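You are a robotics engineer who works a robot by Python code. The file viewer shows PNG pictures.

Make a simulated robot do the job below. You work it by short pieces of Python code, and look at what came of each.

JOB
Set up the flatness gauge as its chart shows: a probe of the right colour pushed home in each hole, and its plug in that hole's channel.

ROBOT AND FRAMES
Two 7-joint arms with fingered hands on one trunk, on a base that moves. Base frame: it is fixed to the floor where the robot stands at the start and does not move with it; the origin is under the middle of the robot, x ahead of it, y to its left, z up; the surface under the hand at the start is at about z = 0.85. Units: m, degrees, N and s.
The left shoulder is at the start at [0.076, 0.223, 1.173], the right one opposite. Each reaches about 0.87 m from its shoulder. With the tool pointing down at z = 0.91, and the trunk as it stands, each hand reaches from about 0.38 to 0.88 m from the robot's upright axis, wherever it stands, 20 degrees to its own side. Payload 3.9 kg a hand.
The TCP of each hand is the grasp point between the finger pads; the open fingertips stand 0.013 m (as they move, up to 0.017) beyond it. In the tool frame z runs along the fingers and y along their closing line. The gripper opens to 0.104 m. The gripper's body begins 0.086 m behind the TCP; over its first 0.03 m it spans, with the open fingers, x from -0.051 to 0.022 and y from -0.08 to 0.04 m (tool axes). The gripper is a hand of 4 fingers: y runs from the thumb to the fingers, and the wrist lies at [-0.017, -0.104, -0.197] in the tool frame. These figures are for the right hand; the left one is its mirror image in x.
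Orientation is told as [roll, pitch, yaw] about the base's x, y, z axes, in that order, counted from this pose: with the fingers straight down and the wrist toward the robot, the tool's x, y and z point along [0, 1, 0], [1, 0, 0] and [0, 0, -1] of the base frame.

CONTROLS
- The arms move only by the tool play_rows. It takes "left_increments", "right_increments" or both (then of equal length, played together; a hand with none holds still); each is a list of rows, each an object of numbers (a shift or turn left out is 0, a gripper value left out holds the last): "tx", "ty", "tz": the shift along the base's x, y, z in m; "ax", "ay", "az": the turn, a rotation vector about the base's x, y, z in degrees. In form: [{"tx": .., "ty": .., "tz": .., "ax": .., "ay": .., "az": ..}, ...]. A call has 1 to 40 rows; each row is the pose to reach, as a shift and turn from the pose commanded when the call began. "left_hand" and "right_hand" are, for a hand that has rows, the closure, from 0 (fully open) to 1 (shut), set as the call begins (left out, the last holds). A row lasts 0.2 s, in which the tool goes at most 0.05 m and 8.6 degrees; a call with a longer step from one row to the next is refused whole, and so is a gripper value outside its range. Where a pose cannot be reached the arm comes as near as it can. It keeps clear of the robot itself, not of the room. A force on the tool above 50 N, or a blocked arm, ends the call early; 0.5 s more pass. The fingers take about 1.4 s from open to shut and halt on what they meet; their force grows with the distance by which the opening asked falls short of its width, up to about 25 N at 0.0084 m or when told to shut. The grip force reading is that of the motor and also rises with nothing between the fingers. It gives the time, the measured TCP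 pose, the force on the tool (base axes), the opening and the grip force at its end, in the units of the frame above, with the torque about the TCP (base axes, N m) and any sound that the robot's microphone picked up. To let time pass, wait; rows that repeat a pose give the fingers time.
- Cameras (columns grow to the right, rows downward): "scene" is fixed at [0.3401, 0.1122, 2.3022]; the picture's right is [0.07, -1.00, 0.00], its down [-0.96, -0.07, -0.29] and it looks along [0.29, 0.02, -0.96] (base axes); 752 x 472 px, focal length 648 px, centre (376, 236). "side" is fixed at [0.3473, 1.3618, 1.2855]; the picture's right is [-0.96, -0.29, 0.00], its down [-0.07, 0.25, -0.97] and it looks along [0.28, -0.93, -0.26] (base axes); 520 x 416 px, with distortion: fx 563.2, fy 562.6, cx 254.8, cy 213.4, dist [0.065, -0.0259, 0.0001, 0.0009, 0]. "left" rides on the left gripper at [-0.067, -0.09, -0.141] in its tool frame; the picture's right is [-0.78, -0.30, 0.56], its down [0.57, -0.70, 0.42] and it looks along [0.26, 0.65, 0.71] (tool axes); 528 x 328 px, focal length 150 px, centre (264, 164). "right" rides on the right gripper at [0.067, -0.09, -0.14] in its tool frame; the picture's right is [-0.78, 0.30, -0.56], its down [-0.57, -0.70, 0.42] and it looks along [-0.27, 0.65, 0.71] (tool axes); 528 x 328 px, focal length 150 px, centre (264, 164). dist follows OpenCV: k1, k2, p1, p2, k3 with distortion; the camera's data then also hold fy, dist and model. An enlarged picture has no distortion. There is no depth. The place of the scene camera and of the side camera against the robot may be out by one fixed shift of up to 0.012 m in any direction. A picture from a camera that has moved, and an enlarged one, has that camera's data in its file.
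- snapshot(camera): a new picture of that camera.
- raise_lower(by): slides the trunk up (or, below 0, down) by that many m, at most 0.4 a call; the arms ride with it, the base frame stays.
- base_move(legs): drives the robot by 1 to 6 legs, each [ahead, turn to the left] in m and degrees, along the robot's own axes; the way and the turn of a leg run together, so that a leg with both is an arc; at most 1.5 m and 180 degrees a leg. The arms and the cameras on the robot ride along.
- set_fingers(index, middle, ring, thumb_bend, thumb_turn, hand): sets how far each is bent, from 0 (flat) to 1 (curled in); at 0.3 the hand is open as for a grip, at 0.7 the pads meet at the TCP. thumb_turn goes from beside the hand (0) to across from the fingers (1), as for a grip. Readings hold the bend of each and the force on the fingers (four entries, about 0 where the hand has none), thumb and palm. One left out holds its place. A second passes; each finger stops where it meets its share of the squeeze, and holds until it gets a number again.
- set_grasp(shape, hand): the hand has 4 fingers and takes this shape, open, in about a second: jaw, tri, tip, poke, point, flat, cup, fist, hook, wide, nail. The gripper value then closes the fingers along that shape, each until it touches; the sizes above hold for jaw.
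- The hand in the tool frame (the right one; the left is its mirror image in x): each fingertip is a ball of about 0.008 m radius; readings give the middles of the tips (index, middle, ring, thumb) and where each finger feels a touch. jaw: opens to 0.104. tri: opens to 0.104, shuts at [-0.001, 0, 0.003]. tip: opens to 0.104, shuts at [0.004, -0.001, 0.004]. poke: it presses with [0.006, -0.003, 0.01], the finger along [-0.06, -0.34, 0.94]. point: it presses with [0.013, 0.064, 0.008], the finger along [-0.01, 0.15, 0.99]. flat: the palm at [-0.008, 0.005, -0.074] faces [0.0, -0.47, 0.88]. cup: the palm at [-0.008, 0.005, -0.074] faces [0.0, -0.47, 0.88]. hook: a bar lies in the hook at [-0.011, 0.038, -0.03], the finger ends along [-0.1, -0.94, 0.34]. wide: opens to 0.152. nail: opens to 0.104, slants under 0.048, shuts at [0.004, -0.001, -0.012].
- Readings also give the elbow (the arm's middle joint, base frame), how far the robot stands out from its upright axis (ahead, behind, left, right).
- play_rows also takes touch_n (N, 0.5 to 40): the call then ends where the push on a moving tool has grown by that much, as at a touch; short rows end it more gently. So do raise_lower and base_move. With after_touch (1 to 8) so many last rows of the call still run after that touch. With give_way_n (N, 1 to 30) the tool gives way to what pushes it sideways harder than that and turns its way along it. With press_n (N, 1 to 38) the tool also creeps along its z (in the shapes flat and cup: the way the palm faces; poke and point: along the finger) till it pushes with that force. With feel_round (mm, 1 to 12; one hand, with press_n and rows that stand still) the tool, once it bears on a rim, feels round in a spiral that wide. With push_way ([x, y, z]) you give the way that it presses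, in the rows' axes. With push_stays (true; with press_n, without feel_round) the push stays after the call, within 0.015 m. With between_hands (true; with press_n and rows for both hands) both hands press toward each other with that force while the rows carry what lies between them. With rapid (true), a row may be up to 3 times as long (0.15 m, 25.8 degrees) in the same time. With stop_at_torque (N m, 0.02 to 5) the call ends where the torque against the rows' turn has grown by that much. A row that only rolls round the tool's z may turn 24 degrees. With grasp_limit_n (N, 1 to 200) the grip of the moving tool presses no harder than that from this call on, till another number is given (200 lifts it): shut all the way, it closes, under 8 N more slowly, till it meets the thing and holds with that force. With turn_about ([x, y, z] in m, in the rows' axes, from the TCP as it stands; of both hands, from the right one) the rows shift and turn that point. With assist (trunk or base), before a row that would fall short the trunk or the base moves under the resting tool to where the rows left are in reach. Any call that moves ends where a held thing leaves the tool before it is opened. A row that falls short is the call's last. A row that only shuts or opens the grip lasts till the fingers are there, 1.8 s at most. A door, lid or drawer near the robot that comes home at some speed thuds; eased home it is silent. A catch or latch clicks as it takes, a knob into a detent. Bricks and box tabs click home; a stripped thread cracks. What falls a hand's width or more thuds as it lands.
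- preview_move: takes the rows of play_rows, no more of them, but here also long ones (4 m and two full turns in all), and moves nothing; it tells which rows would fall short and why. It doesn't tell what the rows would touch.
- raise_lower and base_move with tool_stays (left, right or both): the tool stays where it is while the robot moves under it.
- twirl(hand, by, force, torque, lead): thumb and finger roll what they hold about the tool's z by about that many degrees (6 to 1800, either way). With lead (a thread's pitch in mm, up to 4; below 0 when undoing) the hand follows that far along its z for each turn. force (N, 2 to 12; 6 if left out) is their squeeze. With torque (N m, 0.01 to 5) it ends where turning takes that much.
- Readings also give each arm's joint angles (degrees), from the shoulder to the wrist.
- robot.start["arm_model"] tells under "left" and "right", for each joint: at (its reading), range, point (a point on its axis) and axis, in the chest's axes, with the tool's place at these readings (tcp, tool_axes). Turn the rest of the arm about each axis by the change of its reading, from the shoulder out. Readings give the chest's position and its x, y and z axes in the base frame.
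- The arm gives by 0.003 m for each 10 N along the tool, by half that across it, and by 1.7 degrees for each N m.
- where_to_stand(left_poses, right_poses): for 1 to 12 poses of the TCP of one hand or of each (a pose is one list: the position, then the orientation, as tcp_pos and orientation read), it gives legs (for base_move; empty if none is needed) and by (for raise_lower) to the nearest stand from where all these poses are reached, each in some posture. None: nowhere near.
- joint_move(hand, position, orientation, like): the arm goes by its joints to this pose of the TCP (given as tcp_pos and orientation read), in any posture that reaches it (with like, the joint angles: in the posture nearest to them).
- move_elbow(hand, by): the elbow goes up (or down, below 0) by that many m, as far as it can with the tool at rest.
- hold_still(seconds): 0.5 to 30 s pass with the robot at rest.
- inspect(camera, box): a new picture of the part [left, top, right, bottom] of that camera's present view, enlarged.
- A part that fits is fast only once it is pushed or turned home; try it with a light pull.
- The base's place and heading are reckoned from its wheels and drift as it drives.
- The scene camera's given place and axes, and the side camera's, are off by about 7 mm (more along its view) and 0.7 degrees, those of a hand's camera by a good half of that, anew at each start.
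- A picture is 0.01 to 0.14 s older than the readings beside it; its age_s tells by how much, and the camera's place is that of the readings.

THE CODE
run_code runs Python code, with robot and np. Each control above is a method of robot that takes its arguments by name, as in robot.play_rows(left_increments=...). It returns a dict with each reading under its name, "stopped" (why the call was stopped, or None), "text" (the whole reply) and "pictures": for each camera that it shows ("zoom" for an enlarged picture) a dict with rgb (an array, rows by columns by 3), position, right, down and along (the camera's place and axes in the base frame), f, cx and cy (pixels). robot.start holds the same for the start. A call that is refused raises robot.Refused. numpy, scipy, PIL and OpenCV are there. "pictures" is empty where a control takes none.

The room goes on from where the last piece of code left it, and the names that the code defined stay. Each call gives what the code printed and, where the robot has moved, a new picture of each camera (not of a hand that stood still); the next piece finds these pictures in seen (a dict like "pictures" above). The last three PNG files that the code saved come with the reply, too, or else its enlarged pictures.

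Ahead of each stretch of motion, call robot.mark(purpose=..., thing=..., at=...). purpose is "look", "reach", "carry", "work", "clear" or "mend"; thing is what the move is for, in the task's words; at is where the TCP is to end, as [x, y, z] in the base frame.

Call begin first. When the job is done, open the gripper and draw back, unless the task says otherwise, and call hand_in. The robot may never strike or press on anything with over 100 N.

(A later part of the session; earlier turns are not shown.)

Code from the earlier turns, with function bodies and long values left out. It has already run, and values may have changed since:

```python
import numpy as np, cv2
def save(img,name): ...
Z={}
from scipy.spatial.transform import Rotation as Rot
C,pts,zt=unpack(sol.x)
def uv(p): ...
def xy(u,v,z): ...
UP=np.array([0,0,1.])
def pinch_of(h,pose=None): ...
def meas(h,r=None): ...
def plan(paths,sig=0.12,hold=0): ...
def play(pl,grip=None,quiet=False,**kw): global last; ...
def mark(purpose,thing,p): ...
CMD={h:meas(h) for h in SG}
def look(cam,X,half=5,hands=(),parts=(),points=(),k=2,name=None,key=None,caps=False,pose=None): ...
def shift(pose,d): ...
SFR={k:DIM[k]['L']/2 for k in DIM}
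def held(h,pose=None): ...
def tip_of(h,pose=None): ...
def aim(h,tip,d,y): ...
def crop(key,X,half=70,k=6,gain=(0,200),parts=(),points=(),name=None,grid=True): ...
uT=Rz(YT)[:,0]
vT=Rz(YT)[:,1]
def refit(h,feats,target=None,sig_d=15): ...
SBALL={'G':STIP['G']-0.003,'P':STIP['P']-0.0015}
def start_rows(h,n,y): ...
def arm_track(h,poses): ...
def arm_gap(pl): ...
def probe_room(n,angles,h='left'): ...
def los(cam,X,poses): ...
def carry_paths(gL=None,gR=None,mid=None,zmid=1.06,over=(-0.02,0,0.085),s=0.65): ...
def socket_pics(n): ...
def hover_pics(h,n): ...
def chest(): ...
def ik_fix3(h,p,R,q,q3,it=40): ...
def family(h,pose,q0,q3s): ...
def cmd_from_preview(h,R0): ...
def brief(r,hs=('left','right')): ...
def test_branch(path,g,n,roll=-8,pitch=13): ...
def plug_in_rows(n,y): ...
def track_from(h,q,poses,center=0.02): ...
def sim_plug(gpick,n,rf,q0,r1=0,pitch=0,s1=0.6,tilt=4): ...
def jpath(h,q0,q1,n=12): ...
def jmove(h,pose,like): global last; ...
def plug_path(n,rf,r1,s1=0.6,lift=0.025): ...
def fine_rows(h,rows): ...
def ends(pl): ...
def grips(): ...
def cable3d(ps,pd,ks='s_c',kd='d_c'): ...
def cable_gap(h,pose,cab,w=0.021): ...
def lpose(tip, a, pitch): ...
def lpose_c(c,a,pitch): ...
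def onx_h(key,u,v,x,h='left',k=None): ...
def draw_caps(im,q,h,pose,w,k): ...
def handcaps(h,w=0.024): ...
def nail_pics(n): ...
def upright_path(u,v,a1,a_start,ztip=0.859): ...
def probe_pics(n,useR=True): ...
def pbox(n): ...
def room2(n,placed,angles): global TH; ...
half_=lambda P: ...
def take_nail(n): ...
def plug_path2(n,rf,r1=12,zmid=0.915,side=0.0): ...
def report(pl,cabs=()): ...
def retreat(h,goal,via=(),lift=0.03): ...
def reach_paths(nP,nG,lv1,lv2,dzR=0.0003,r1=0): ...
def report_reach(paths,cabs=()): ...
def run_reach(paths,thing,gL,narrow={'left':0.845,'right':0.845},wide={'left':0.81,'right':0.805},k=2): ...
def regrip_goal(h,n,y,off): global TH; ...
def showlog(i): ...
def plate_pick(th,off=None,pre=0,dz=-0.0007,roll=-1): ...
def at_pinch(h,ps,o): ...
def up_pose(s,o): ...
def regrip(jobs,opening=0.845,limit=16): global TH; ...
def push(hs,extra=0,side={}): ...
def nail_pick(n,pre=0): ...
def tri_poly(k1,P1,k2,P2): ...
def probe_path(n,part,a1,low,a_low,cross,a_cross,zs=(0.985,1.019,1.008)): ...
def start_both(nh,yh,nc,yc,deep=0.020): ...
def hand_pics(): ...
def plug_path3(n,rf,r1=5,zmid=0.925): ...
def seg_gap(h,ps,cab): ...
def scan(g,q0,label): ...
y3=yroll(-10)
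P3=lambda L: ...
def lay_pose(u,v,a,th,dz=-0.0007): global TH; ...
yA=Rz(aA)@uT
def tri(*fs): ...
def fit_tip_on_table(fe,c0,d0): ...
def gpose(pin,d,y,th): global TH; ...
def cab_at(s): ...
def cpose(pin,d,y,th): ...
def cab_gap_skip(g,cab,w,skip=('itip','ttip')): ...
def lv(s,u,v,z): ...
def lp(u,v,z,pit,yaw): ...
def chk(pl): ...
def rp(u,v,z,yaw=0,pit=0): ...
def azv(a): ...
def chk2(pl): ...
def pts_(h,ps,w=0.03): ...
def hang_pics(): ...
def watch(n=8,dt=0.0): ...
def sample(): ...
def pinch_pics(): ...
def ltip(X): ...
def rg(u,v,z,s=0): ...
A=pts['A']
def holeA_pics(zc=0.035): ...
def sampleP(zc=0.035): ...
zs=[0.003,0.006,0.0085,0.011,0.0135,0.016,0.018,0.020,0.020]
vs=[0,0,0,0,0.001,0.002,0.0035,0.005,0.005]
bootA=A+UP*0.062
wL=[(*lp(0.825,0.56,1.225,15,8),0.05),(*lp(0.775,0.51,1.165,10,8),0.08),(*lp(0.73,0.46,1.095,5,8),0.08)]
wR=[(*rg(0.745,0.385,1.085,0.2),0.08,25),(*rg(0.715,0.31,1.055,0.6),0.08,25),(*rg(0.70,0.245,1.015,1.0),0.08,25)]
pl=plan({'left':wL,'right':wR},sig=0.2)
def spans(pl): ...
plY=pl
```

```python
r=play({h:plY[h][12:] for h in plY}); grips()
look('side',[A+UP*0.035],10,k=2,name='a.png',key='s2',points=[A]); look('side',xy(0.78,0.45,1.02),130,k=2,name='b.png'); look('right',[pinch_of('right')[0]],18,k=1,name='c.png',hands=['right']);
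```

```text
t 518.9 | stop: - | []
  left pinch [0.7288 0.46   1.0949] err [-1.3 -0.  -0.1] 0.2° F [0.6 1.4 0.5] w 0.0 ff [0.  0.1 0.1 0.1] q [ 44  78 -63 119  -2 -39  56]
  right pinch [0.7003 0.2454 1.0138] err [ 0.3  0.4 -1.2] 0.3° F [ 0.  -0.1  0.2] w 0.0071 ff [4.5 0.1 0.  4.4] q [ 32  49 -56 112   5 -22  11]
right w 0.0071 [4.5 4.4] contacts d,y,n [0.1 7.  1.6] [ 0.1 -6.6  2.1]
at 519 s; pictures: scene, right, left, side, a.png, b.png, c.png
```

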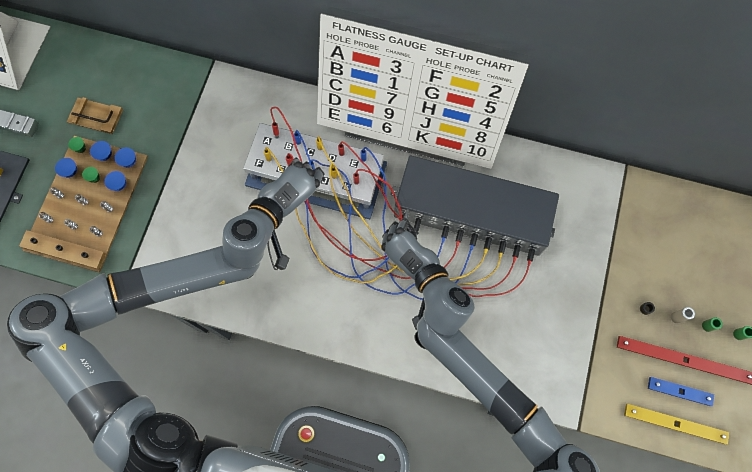

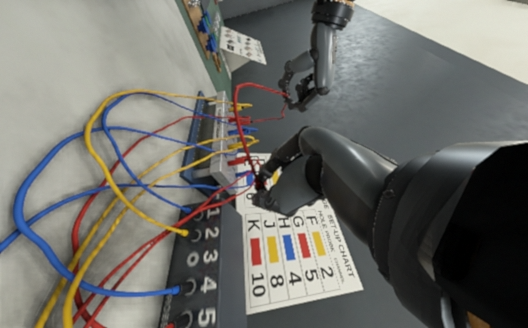

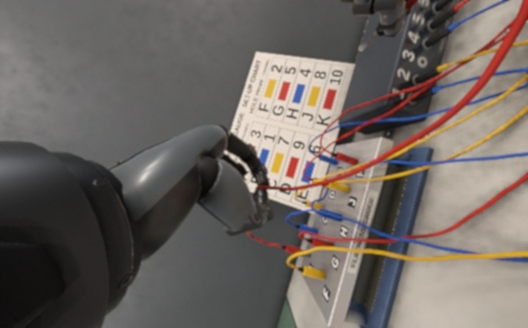

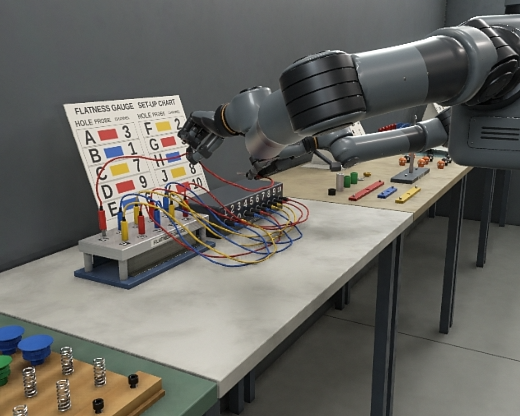

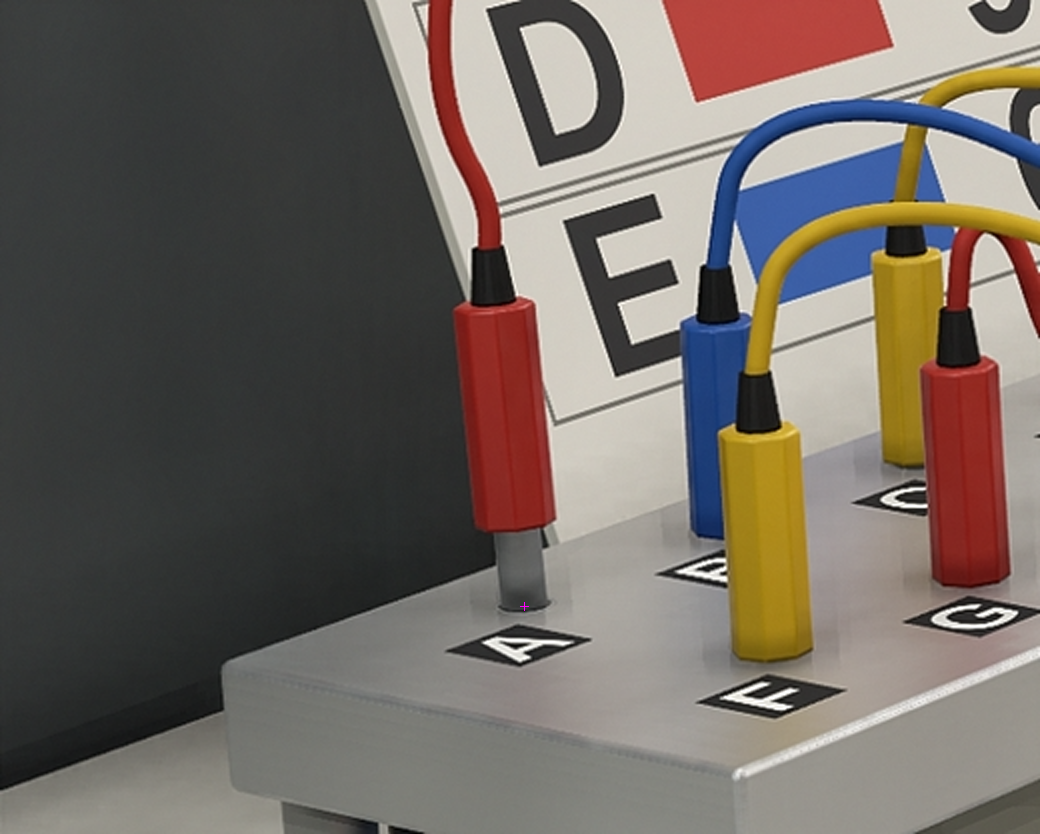

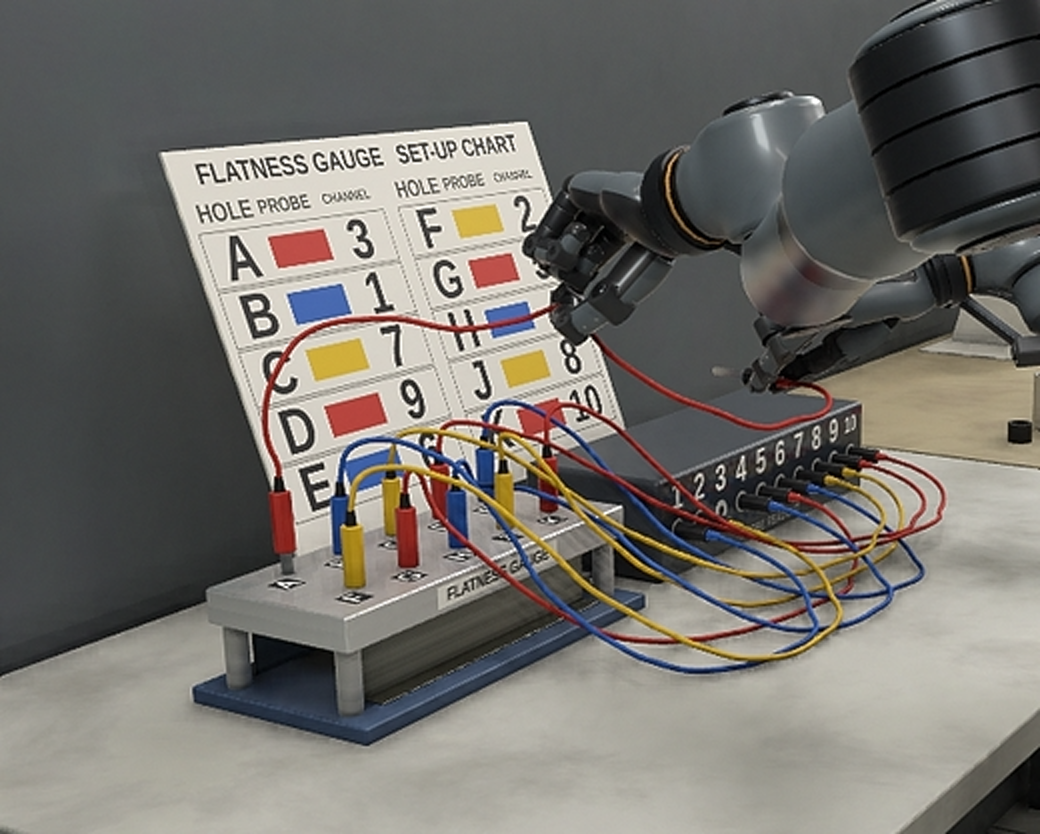

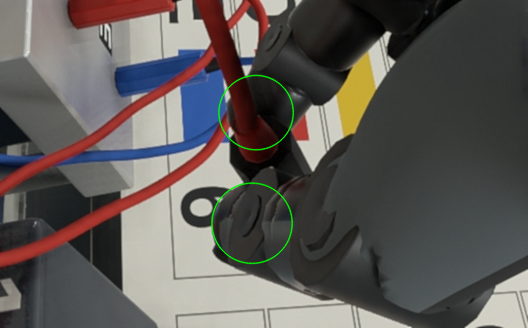

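```python
S3=pts['3']; X=S3-uT*0.05
look('side',X,25,k=2,name='a.png',key='s1',points=[S3,S3-uT*0.055]); look('right',X,55,k=2,name='b.png',key='r1',points=[S3,S3-uT*0.055]); look('left',X,35,k=2,name='c.png',key='l1',points=[S3,S3-uT*0.055])
```

```text
at 519 s; pictures: a.png, b.png, c.png
```

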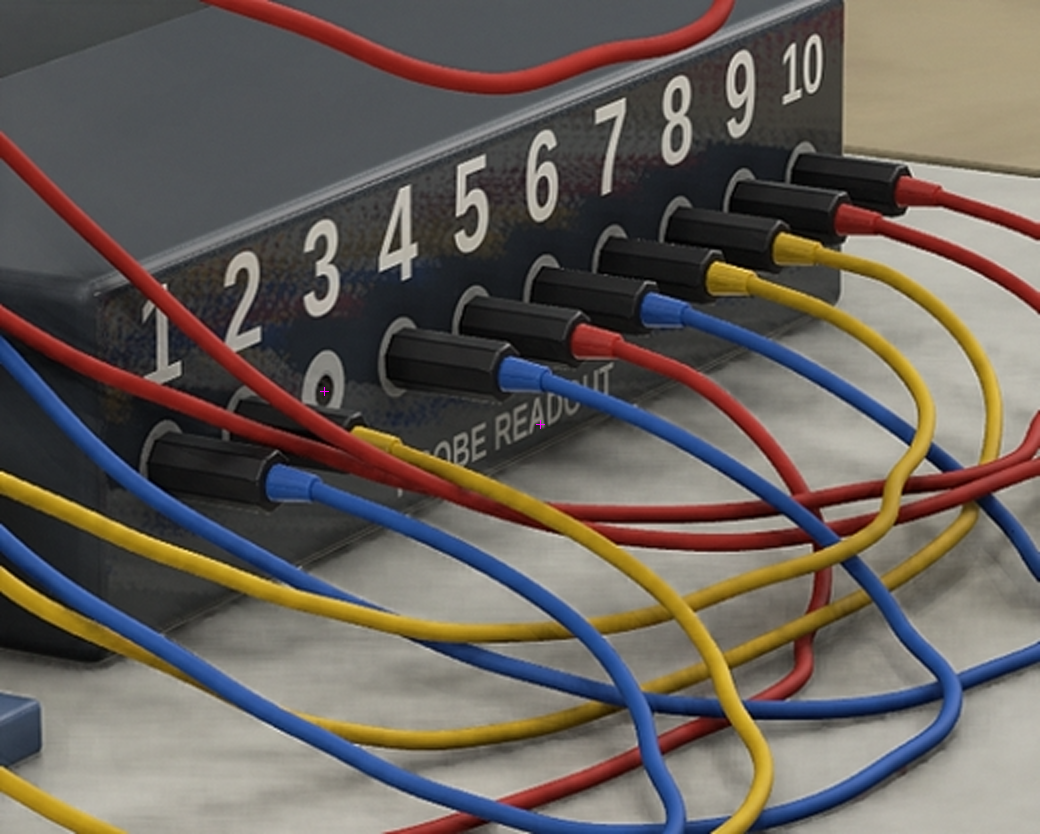

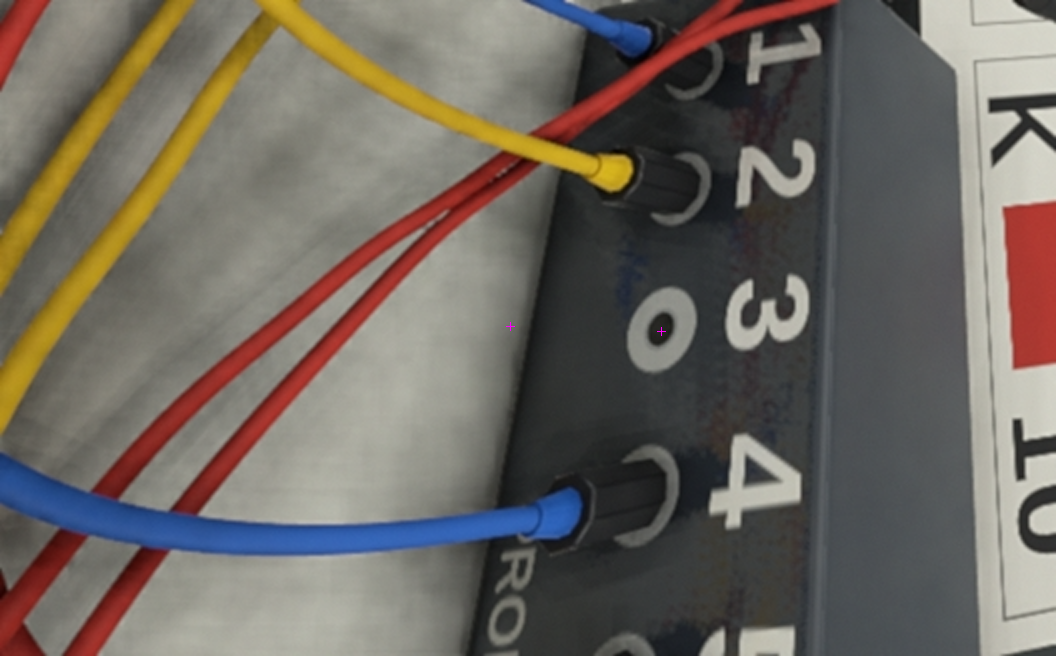

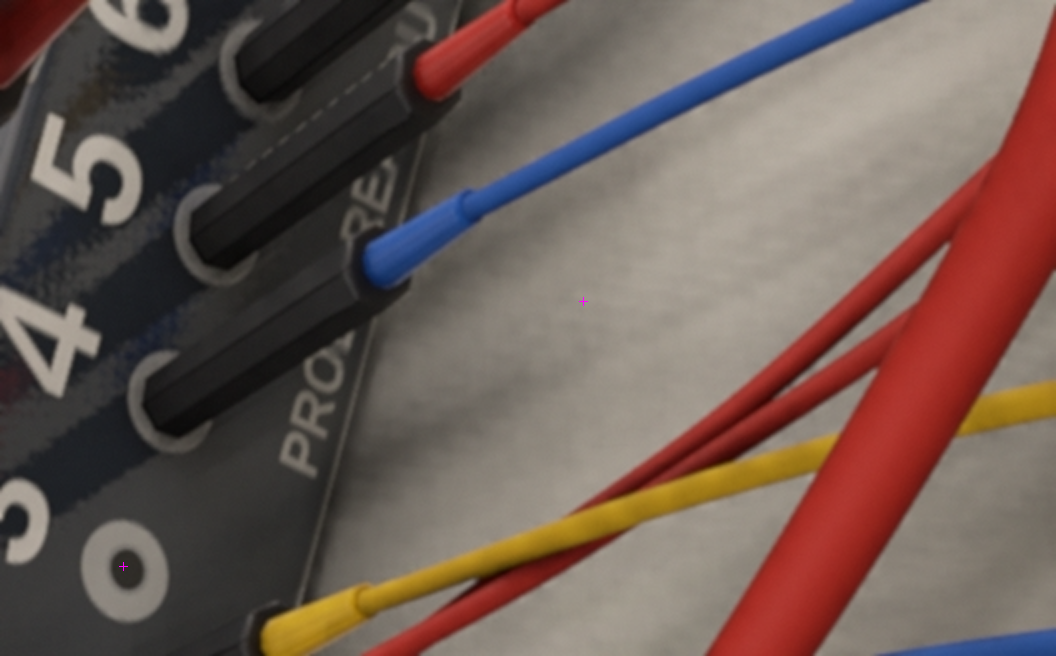

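```python
g3=aim('right',S3-uT*0.008,uT,y3)
wR=[(*shift(g3,-uT*0.014+UP*0.07+vT*0.008),0.09),(*shift(g3,-uT*0.009+UP*0.02),0.06),(*shift(g3,-uT*0.003+UP*0.004),0.035),(*g3,0.02)]
wL=[(*lp(0.71,0.435,1.03,2,10),0.08),(*lp(0.70,0.425,0.985,0,10),0.05)]
pl=plan({'left':wL,'right':wR},hold=1); chk2(pl); spans(pl)
```

```text
left 16 rows; least clearance {}
right 16 rows; least clearance {'tip-box': (8, '', 13), 'rl4': (7, 'ttip', 13), 'rl2': (9, 'itip', 12)}
axis gap between arms min 0.237 at row 0 {'left': 'err 0.0000 margin 25', 'right': 'err 0.0000 margin 32'}
left [[36, 67, -65, 115, -20, -46, 62, 0], [32, 63, -67, 111, -30, -47, 65, 0]]
right [[21, 46, -51, 101, -2, -11, 8, 0], [20, 40, -50, 92, -3, -5, 5, 0]]
every row is in reach
plug span [0.233, 0.245, 0.259, 0.26, 0.262, 0.262, 0.258, 0.256]
probe span [0.213, 0.213, 0.216, 0.221, 0.224, 0.227, 0.231, 0.233]
hand gap [0.16, 0.18, 0.18, 0.18, 0.18, 0.17]
at 519 s; pictures: scene, side
```

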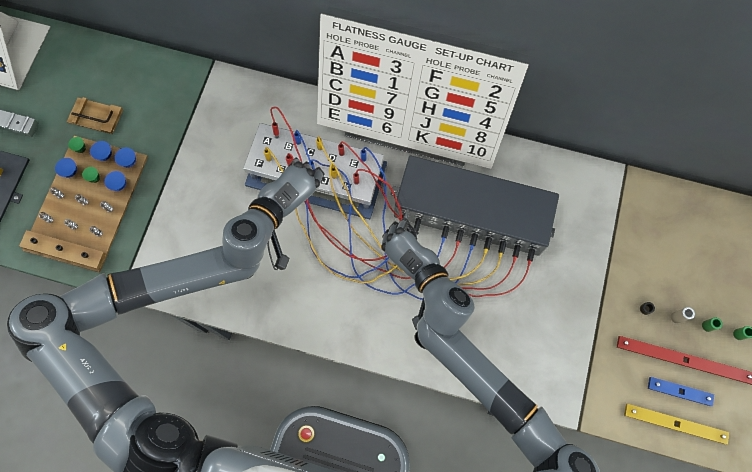

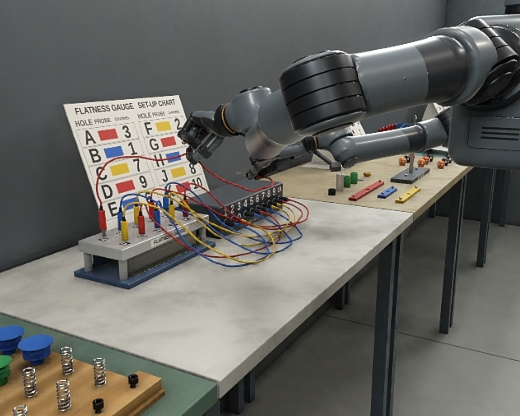

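```python
wL=[(*lp(0.72,0.437,1.035,2,10),0.08),(*lp(0.715,0.425,0.995,0,10),0.05)]
pl=plan({'left':wL,'right':wR},hold=1); spans(pl)
mark('carry','red plug to channel 3',g3[0])
r=play(pl); grips()
socket_pics('3')
look('side',[A+UP*0.035],10,k=1,key='s2',points=[A]);Z['s2']['k']=1
```

```text
plug span [0.233, 0.246, 0.262, 0.265, 0.267, 0.266, 0.262, 0.26]
probe span [0.213, 0.212, 0.212, 0.214, 0.216, 0.218, 0.221, 0.222]
hand gap [0.16, 0.18, 0.19, 0.19, 0.18, 0.18]
t 522.2 | stop: - | []
  left pinch [0.715  0.4251 0.9942] err [ 0.   0.1 -0.8] 0.3° F [0.8 0.3 0.6] w 0.0 ff [0.  0.1 0.1 0.1] q [ 35  63 -67 110 -27 -46  64]
  right pinch [0.7222 0.1874 0.8882] err [ 1.   0.4 -0.9] 0.2° F [ 0.  -0.6 -0.1] w 0.0071 ff [4.5 0.  0.1 4.4] q [ 20  40 -50  92  -3  -5   5]
right w 0.0071 [4.5 4.4] contacts d,y,n [0.1 6.3 0.5] [ 0.3 -6.2  2.1]
at 522 s; pictures: scene, right, left, side, a.png, b.png, c.png
```

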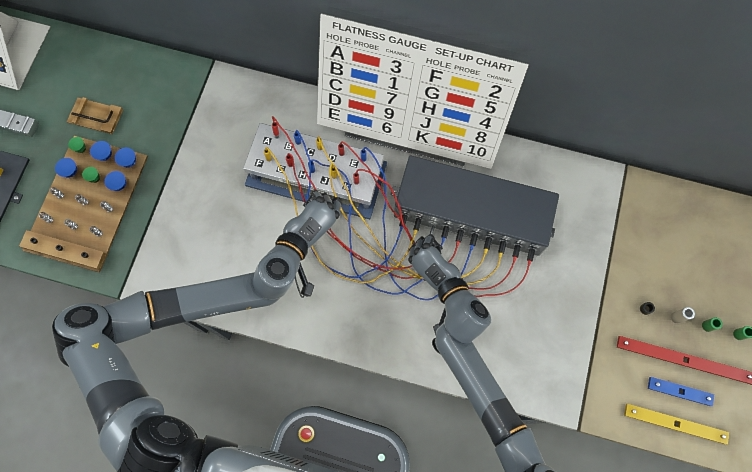

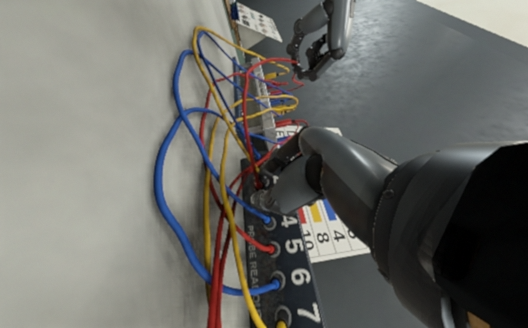

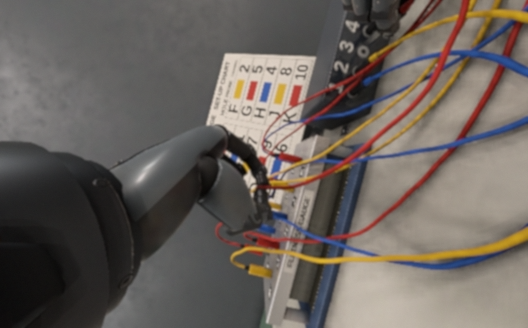

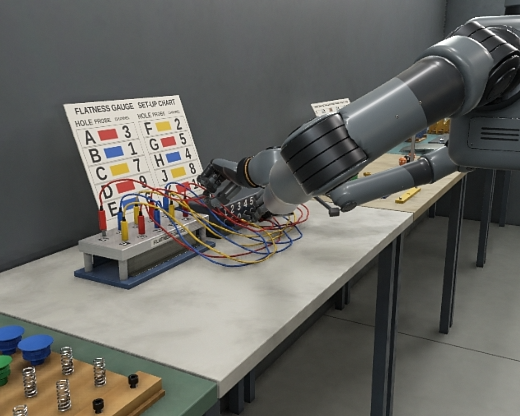

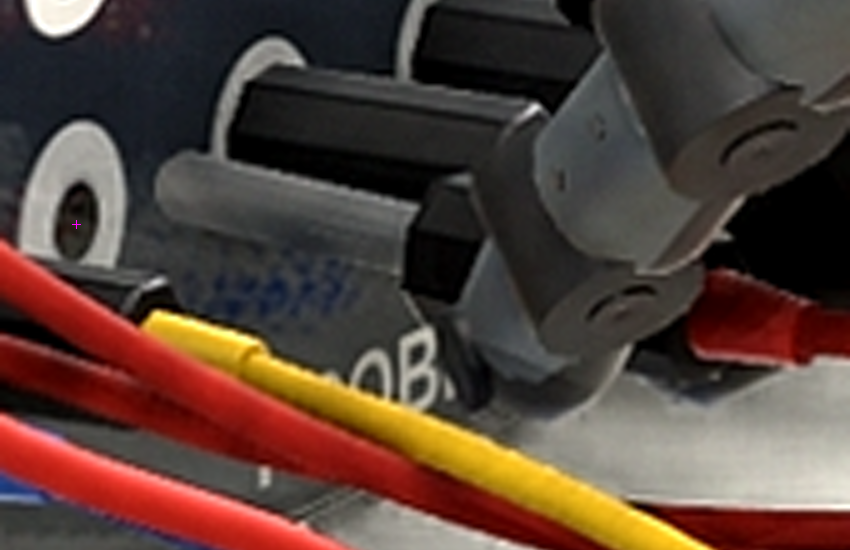

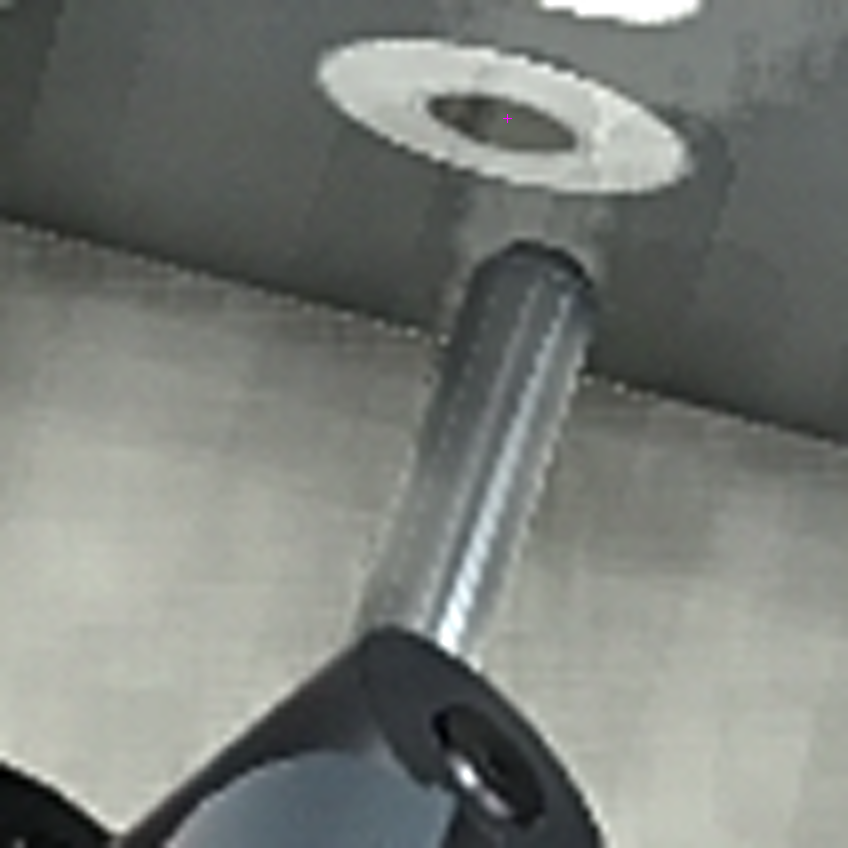

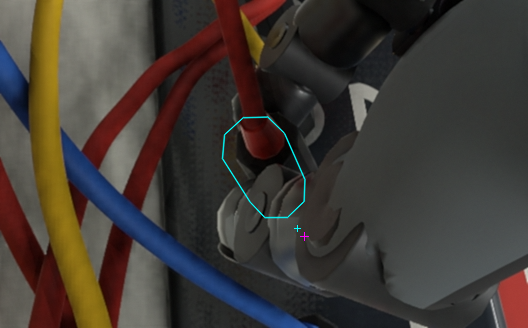

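```python
refit('right',[('d_kc',190,187,SBALL['G']),('d_kc',400,237,None),('d_kc',700,312,-SFR['G']),('s_kc',533,305,SBALL['G']),('s_kc',420,620,None),('r_k',263,140,-SFR['G'])],'3')
rows=start_rows('right','3',y3); pl={'right':rows}; chk2(pl)
print('turn',np.degrees(Rot.from_matrix(rows[-1][1]@CMD['right'][1].T).magnitude()), 'err',np.round(uv(meas('right')[0]-CMD['right'][0])*1000,1))
k_,c_,d_,y_=held('right')
a=crop('d_k',tip_of('right')-d_*0.028,85,5,(10,170),parts=[held('right')],points=[S3]); save(a,'a.png')
look('side',[A+UP*0.035],10,k=2,name='b.png',key='s2',points=[A]);
```

```text
res mm [0.2 0.1 0.2 0.1 0.  1. ]
right in hand: c [7.1 1.3 2. ] d(deg y,n) [3.  3.7]
dir uv [57.1 -4.   3.4] tip-target mm [-7.  -3.6  4.1]
right 12 rows; least clearance {'rl4': (0, 'ttip', 9), 'rl2': (5, 'idip', 9), 'tip-box': (-12, '', 10), 'pl2': (8, 'itip', 9), 'pl4': (7, 'ttip', 10)}
axis gap between arms min 0.264 at row 0 {'left': 'err 0.0000 margin 34', 'right': 'err 0.0000 margin 52'}
right [[28, 46, -59, 91, 4, -2, 9, 0], [31, 45, -60, 88, 5, 0, 9, 0]]
every row is in reach
turn 5.27707522787232 err [ 1.   0.4 -0.9]
at 522 s; pictures: scene, side, a.png, b.png
```

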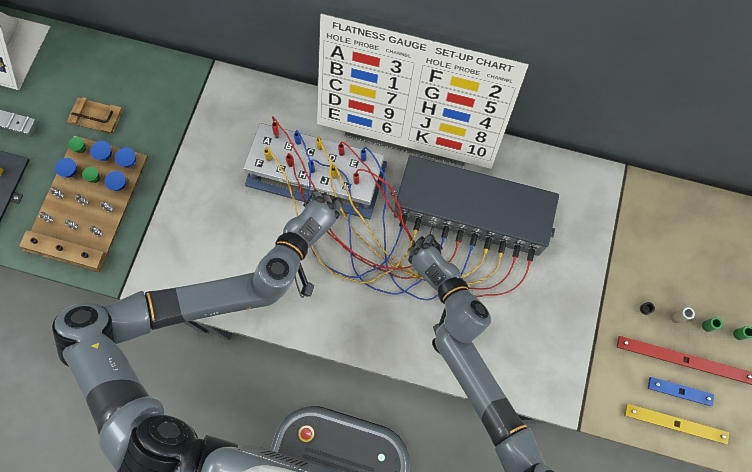

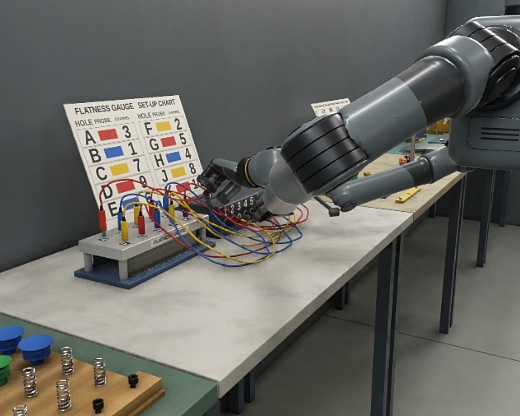

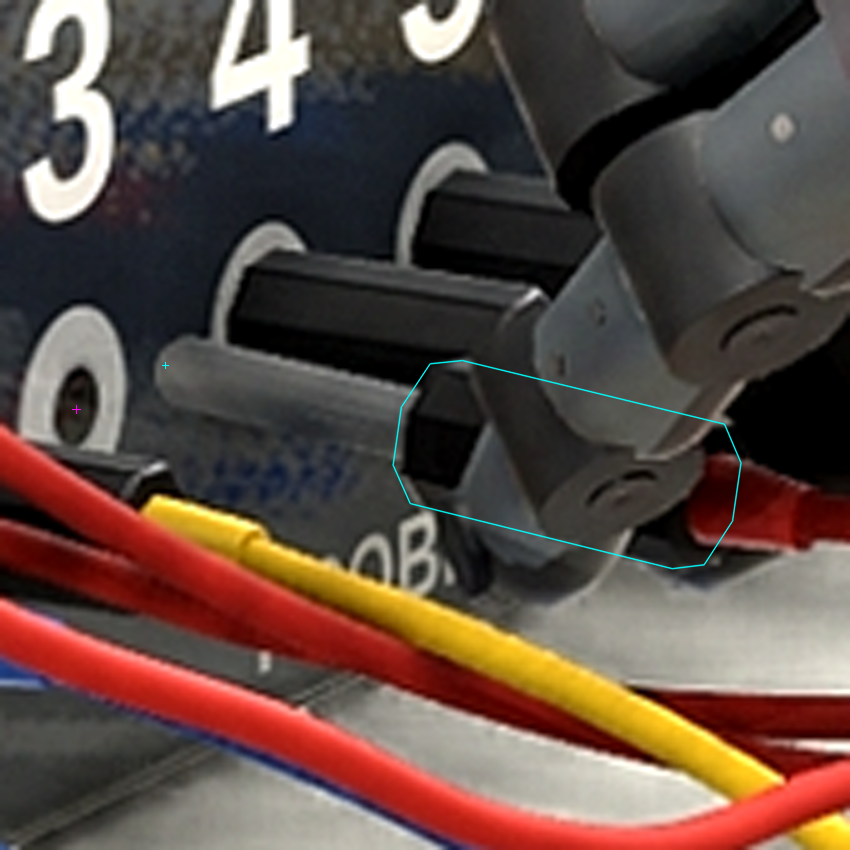

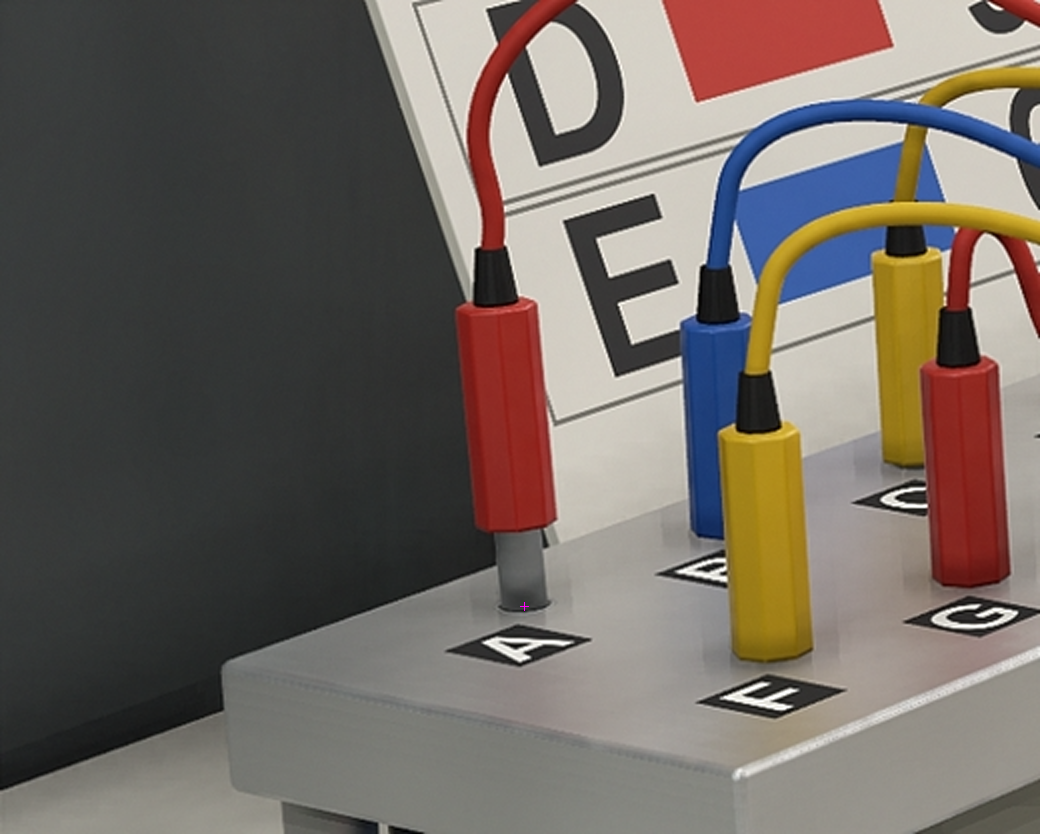

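```python
r=play({'right':rows[:4]}); grips(); socket_pics('3')
```

```text
t 523.4 | stop: - | []
  right pinch [0.725  0.1863 0.8875] err [-0.9 -0.7 -0.5] 0.3° F [-0.  -0.3 -0.3] w 0.0065 ff [4.5 0.  0.  4.4] q [ 28  46 -59  90   4  -2   9]
right w 0.0065 [4.5 4.4] contacts d,y,n [0.1 7.4 0.5] [ 0.6 -7.1  1.7]
at 523 s; pictures: scene, right, side, a.png, b.png, c.png
```

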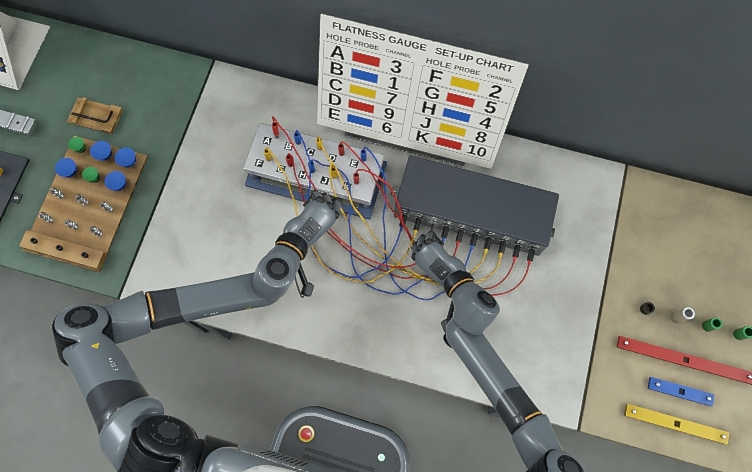

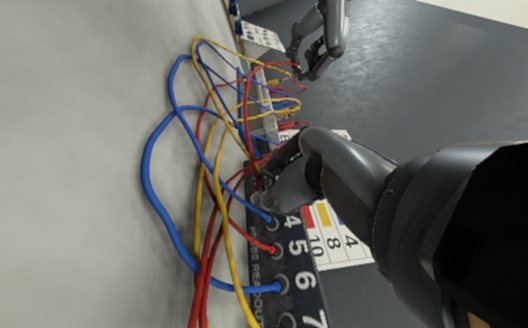

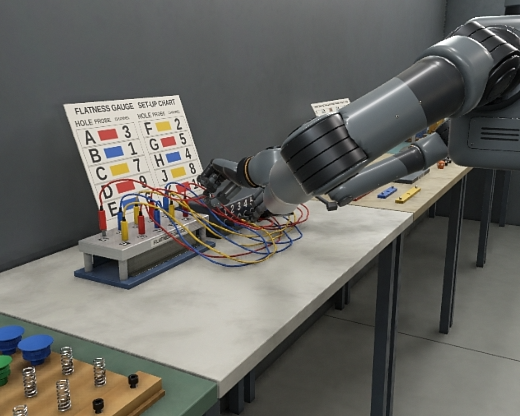

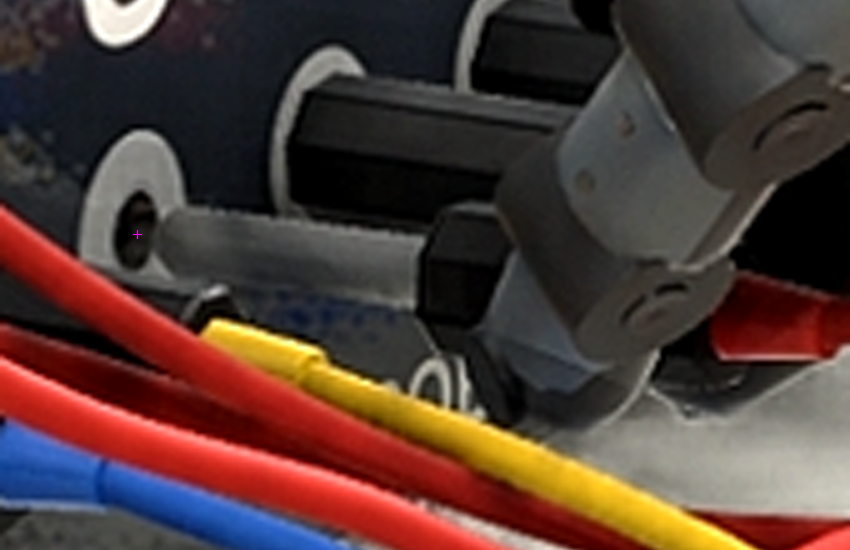

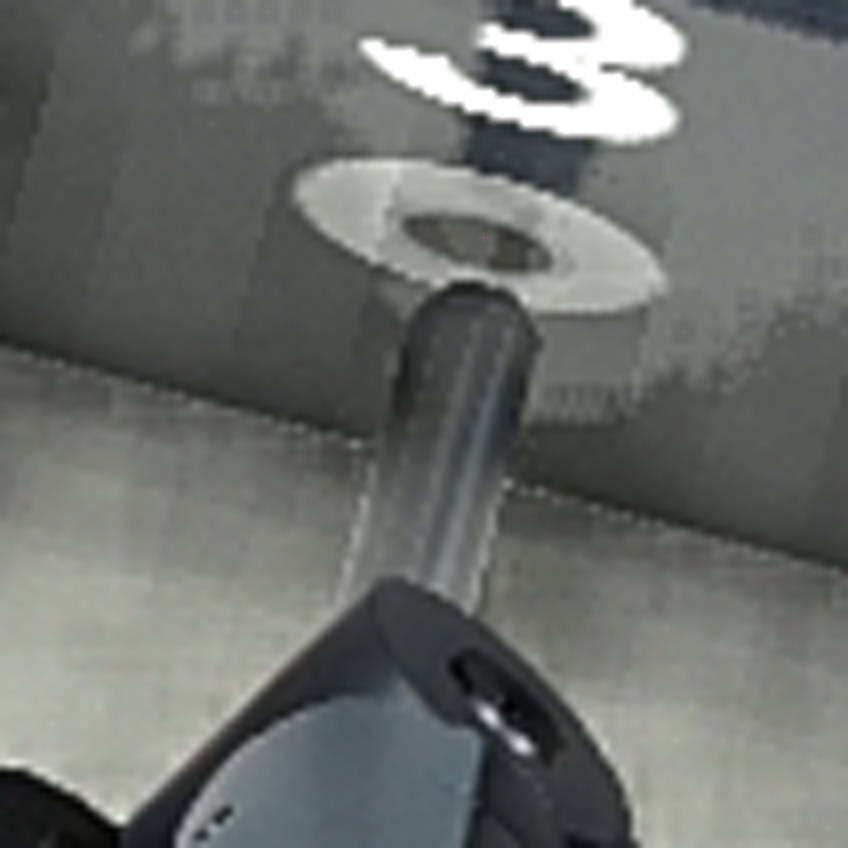

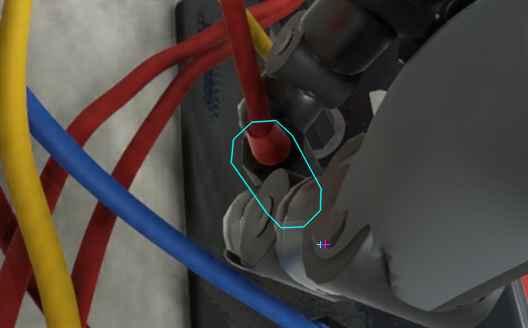

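```python
refit('right',[('d_kc',186,243+2,SBALL['G']),('d_kc',400,271+2,None),('d_kc',725,315+2,-SFR['G']),('s_kc',471+4,345-4,SBALL['G']),('s_kc',413+4,580-4,None),('r_k',269,146,-SFR['G'])],'3')
rows=start_rows('right','3',y3)
print('turn',np.degrees(Rot.from_matrix(rows[-1][1]@CMD['right'][1].T).magnitude()),np.round(uv(rows[3][0]-CMD['right'][0])*1000,1))
rows=rows[3:]
mark('work','red plug into channel 3',rows[-1][0])
r=play({'right':rows},touch_n=6); grips(); socket_pics('3')
```

```text
res mm [0.4 0.  0.3 0.1 0.1 1.8]
right in hand: c [ 7.2 -0.1  2.1] d(deg y,n) [3.8 3. ]
dir uv [57.3  0.9 -0.6] tip-target mm [-2.  -0.8 -0.6]
turn 1.0952452241634045 [-0.1  1.6  0. ]
t 525.3 | stop: - | []
  right pinch [0.7399 0.1881 0.8881] err [ 0.4 -0.5  0.1] 0.2° F [-1.6  0.3  0. ] w 0.0065 ff [4.6 0.1 0.  4.5] q [ 29  44 -58  88   4  -1   8]
right w 0.0065 [4.6 4.5] contacts d,y,n [-0.1  6.4  0.3] [ 0.1 -6.   1.5]
at 525 s; pictures: scene, right, side, a.png, b.png, c.png
```

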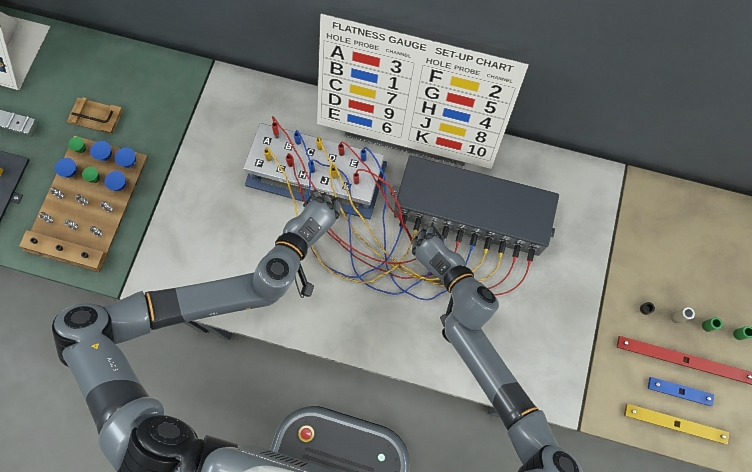

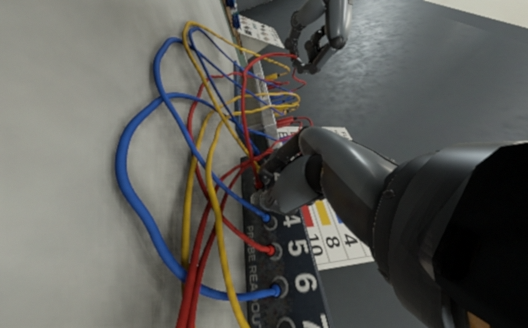

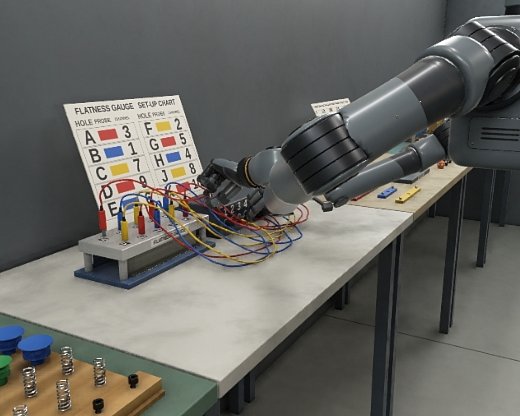

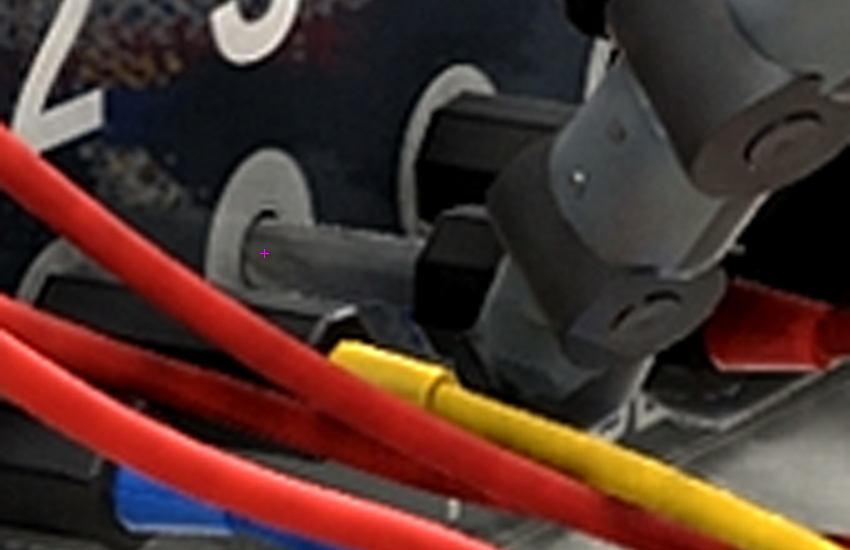

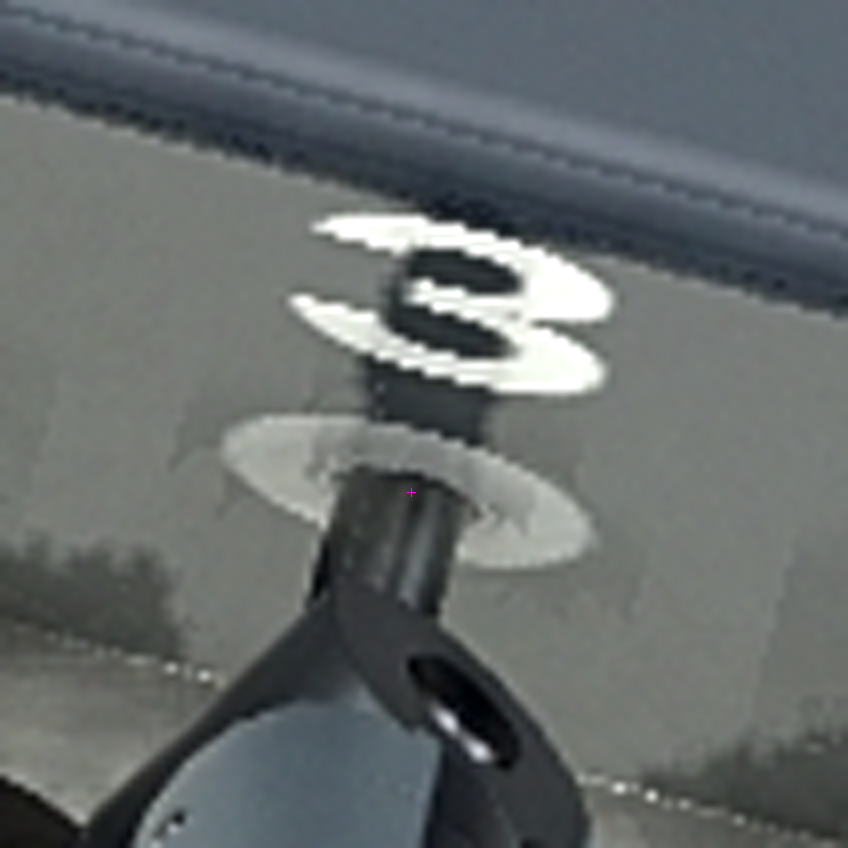

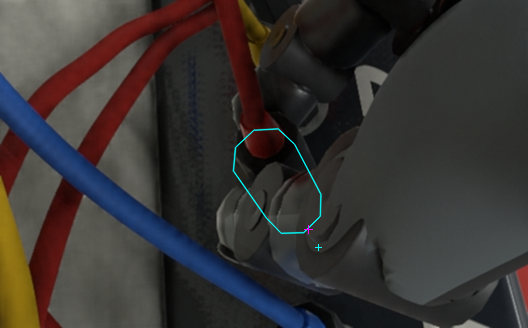

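```python
up=shift(CMD['left'],UP*0.035-uT*0.01+vT*0.01)
pl={'left':[CMD['left']]*2+[shift(CMD['left'],(up[0]-CMD['left'][0])*s) for s in (0.15,0.5,0.85,1)]}
mark('clear','red cable',up[0])
r=play(pl,{'left':0.72}); grips()
holeA_pics(); look('side',xy(0.78,0.45,0.98),110,k=2,name='b.png'); print(yA@uT,yA@vT)
```

```text
t 527.6 | stop: - | []
  left pinch [0.7057 0.4343 1.0289] err [ 0.7 -0.8 -1.1] 0.3° F [ 0.4  1.  -0.6] w 0.0295 ff [0. 0. 0. 0.] q [ 35  68 -65 117 -22 -47  62]
right w 0.0065 [4.7 4.6] contacts d,y,n [0.9 6.5 1.3] [ 0.9 -6.8  0.8]
0.9961946980917459 0.08715574274765822
at 528 s; pictures: scene, left, side, a.png, c.png, b.png
```

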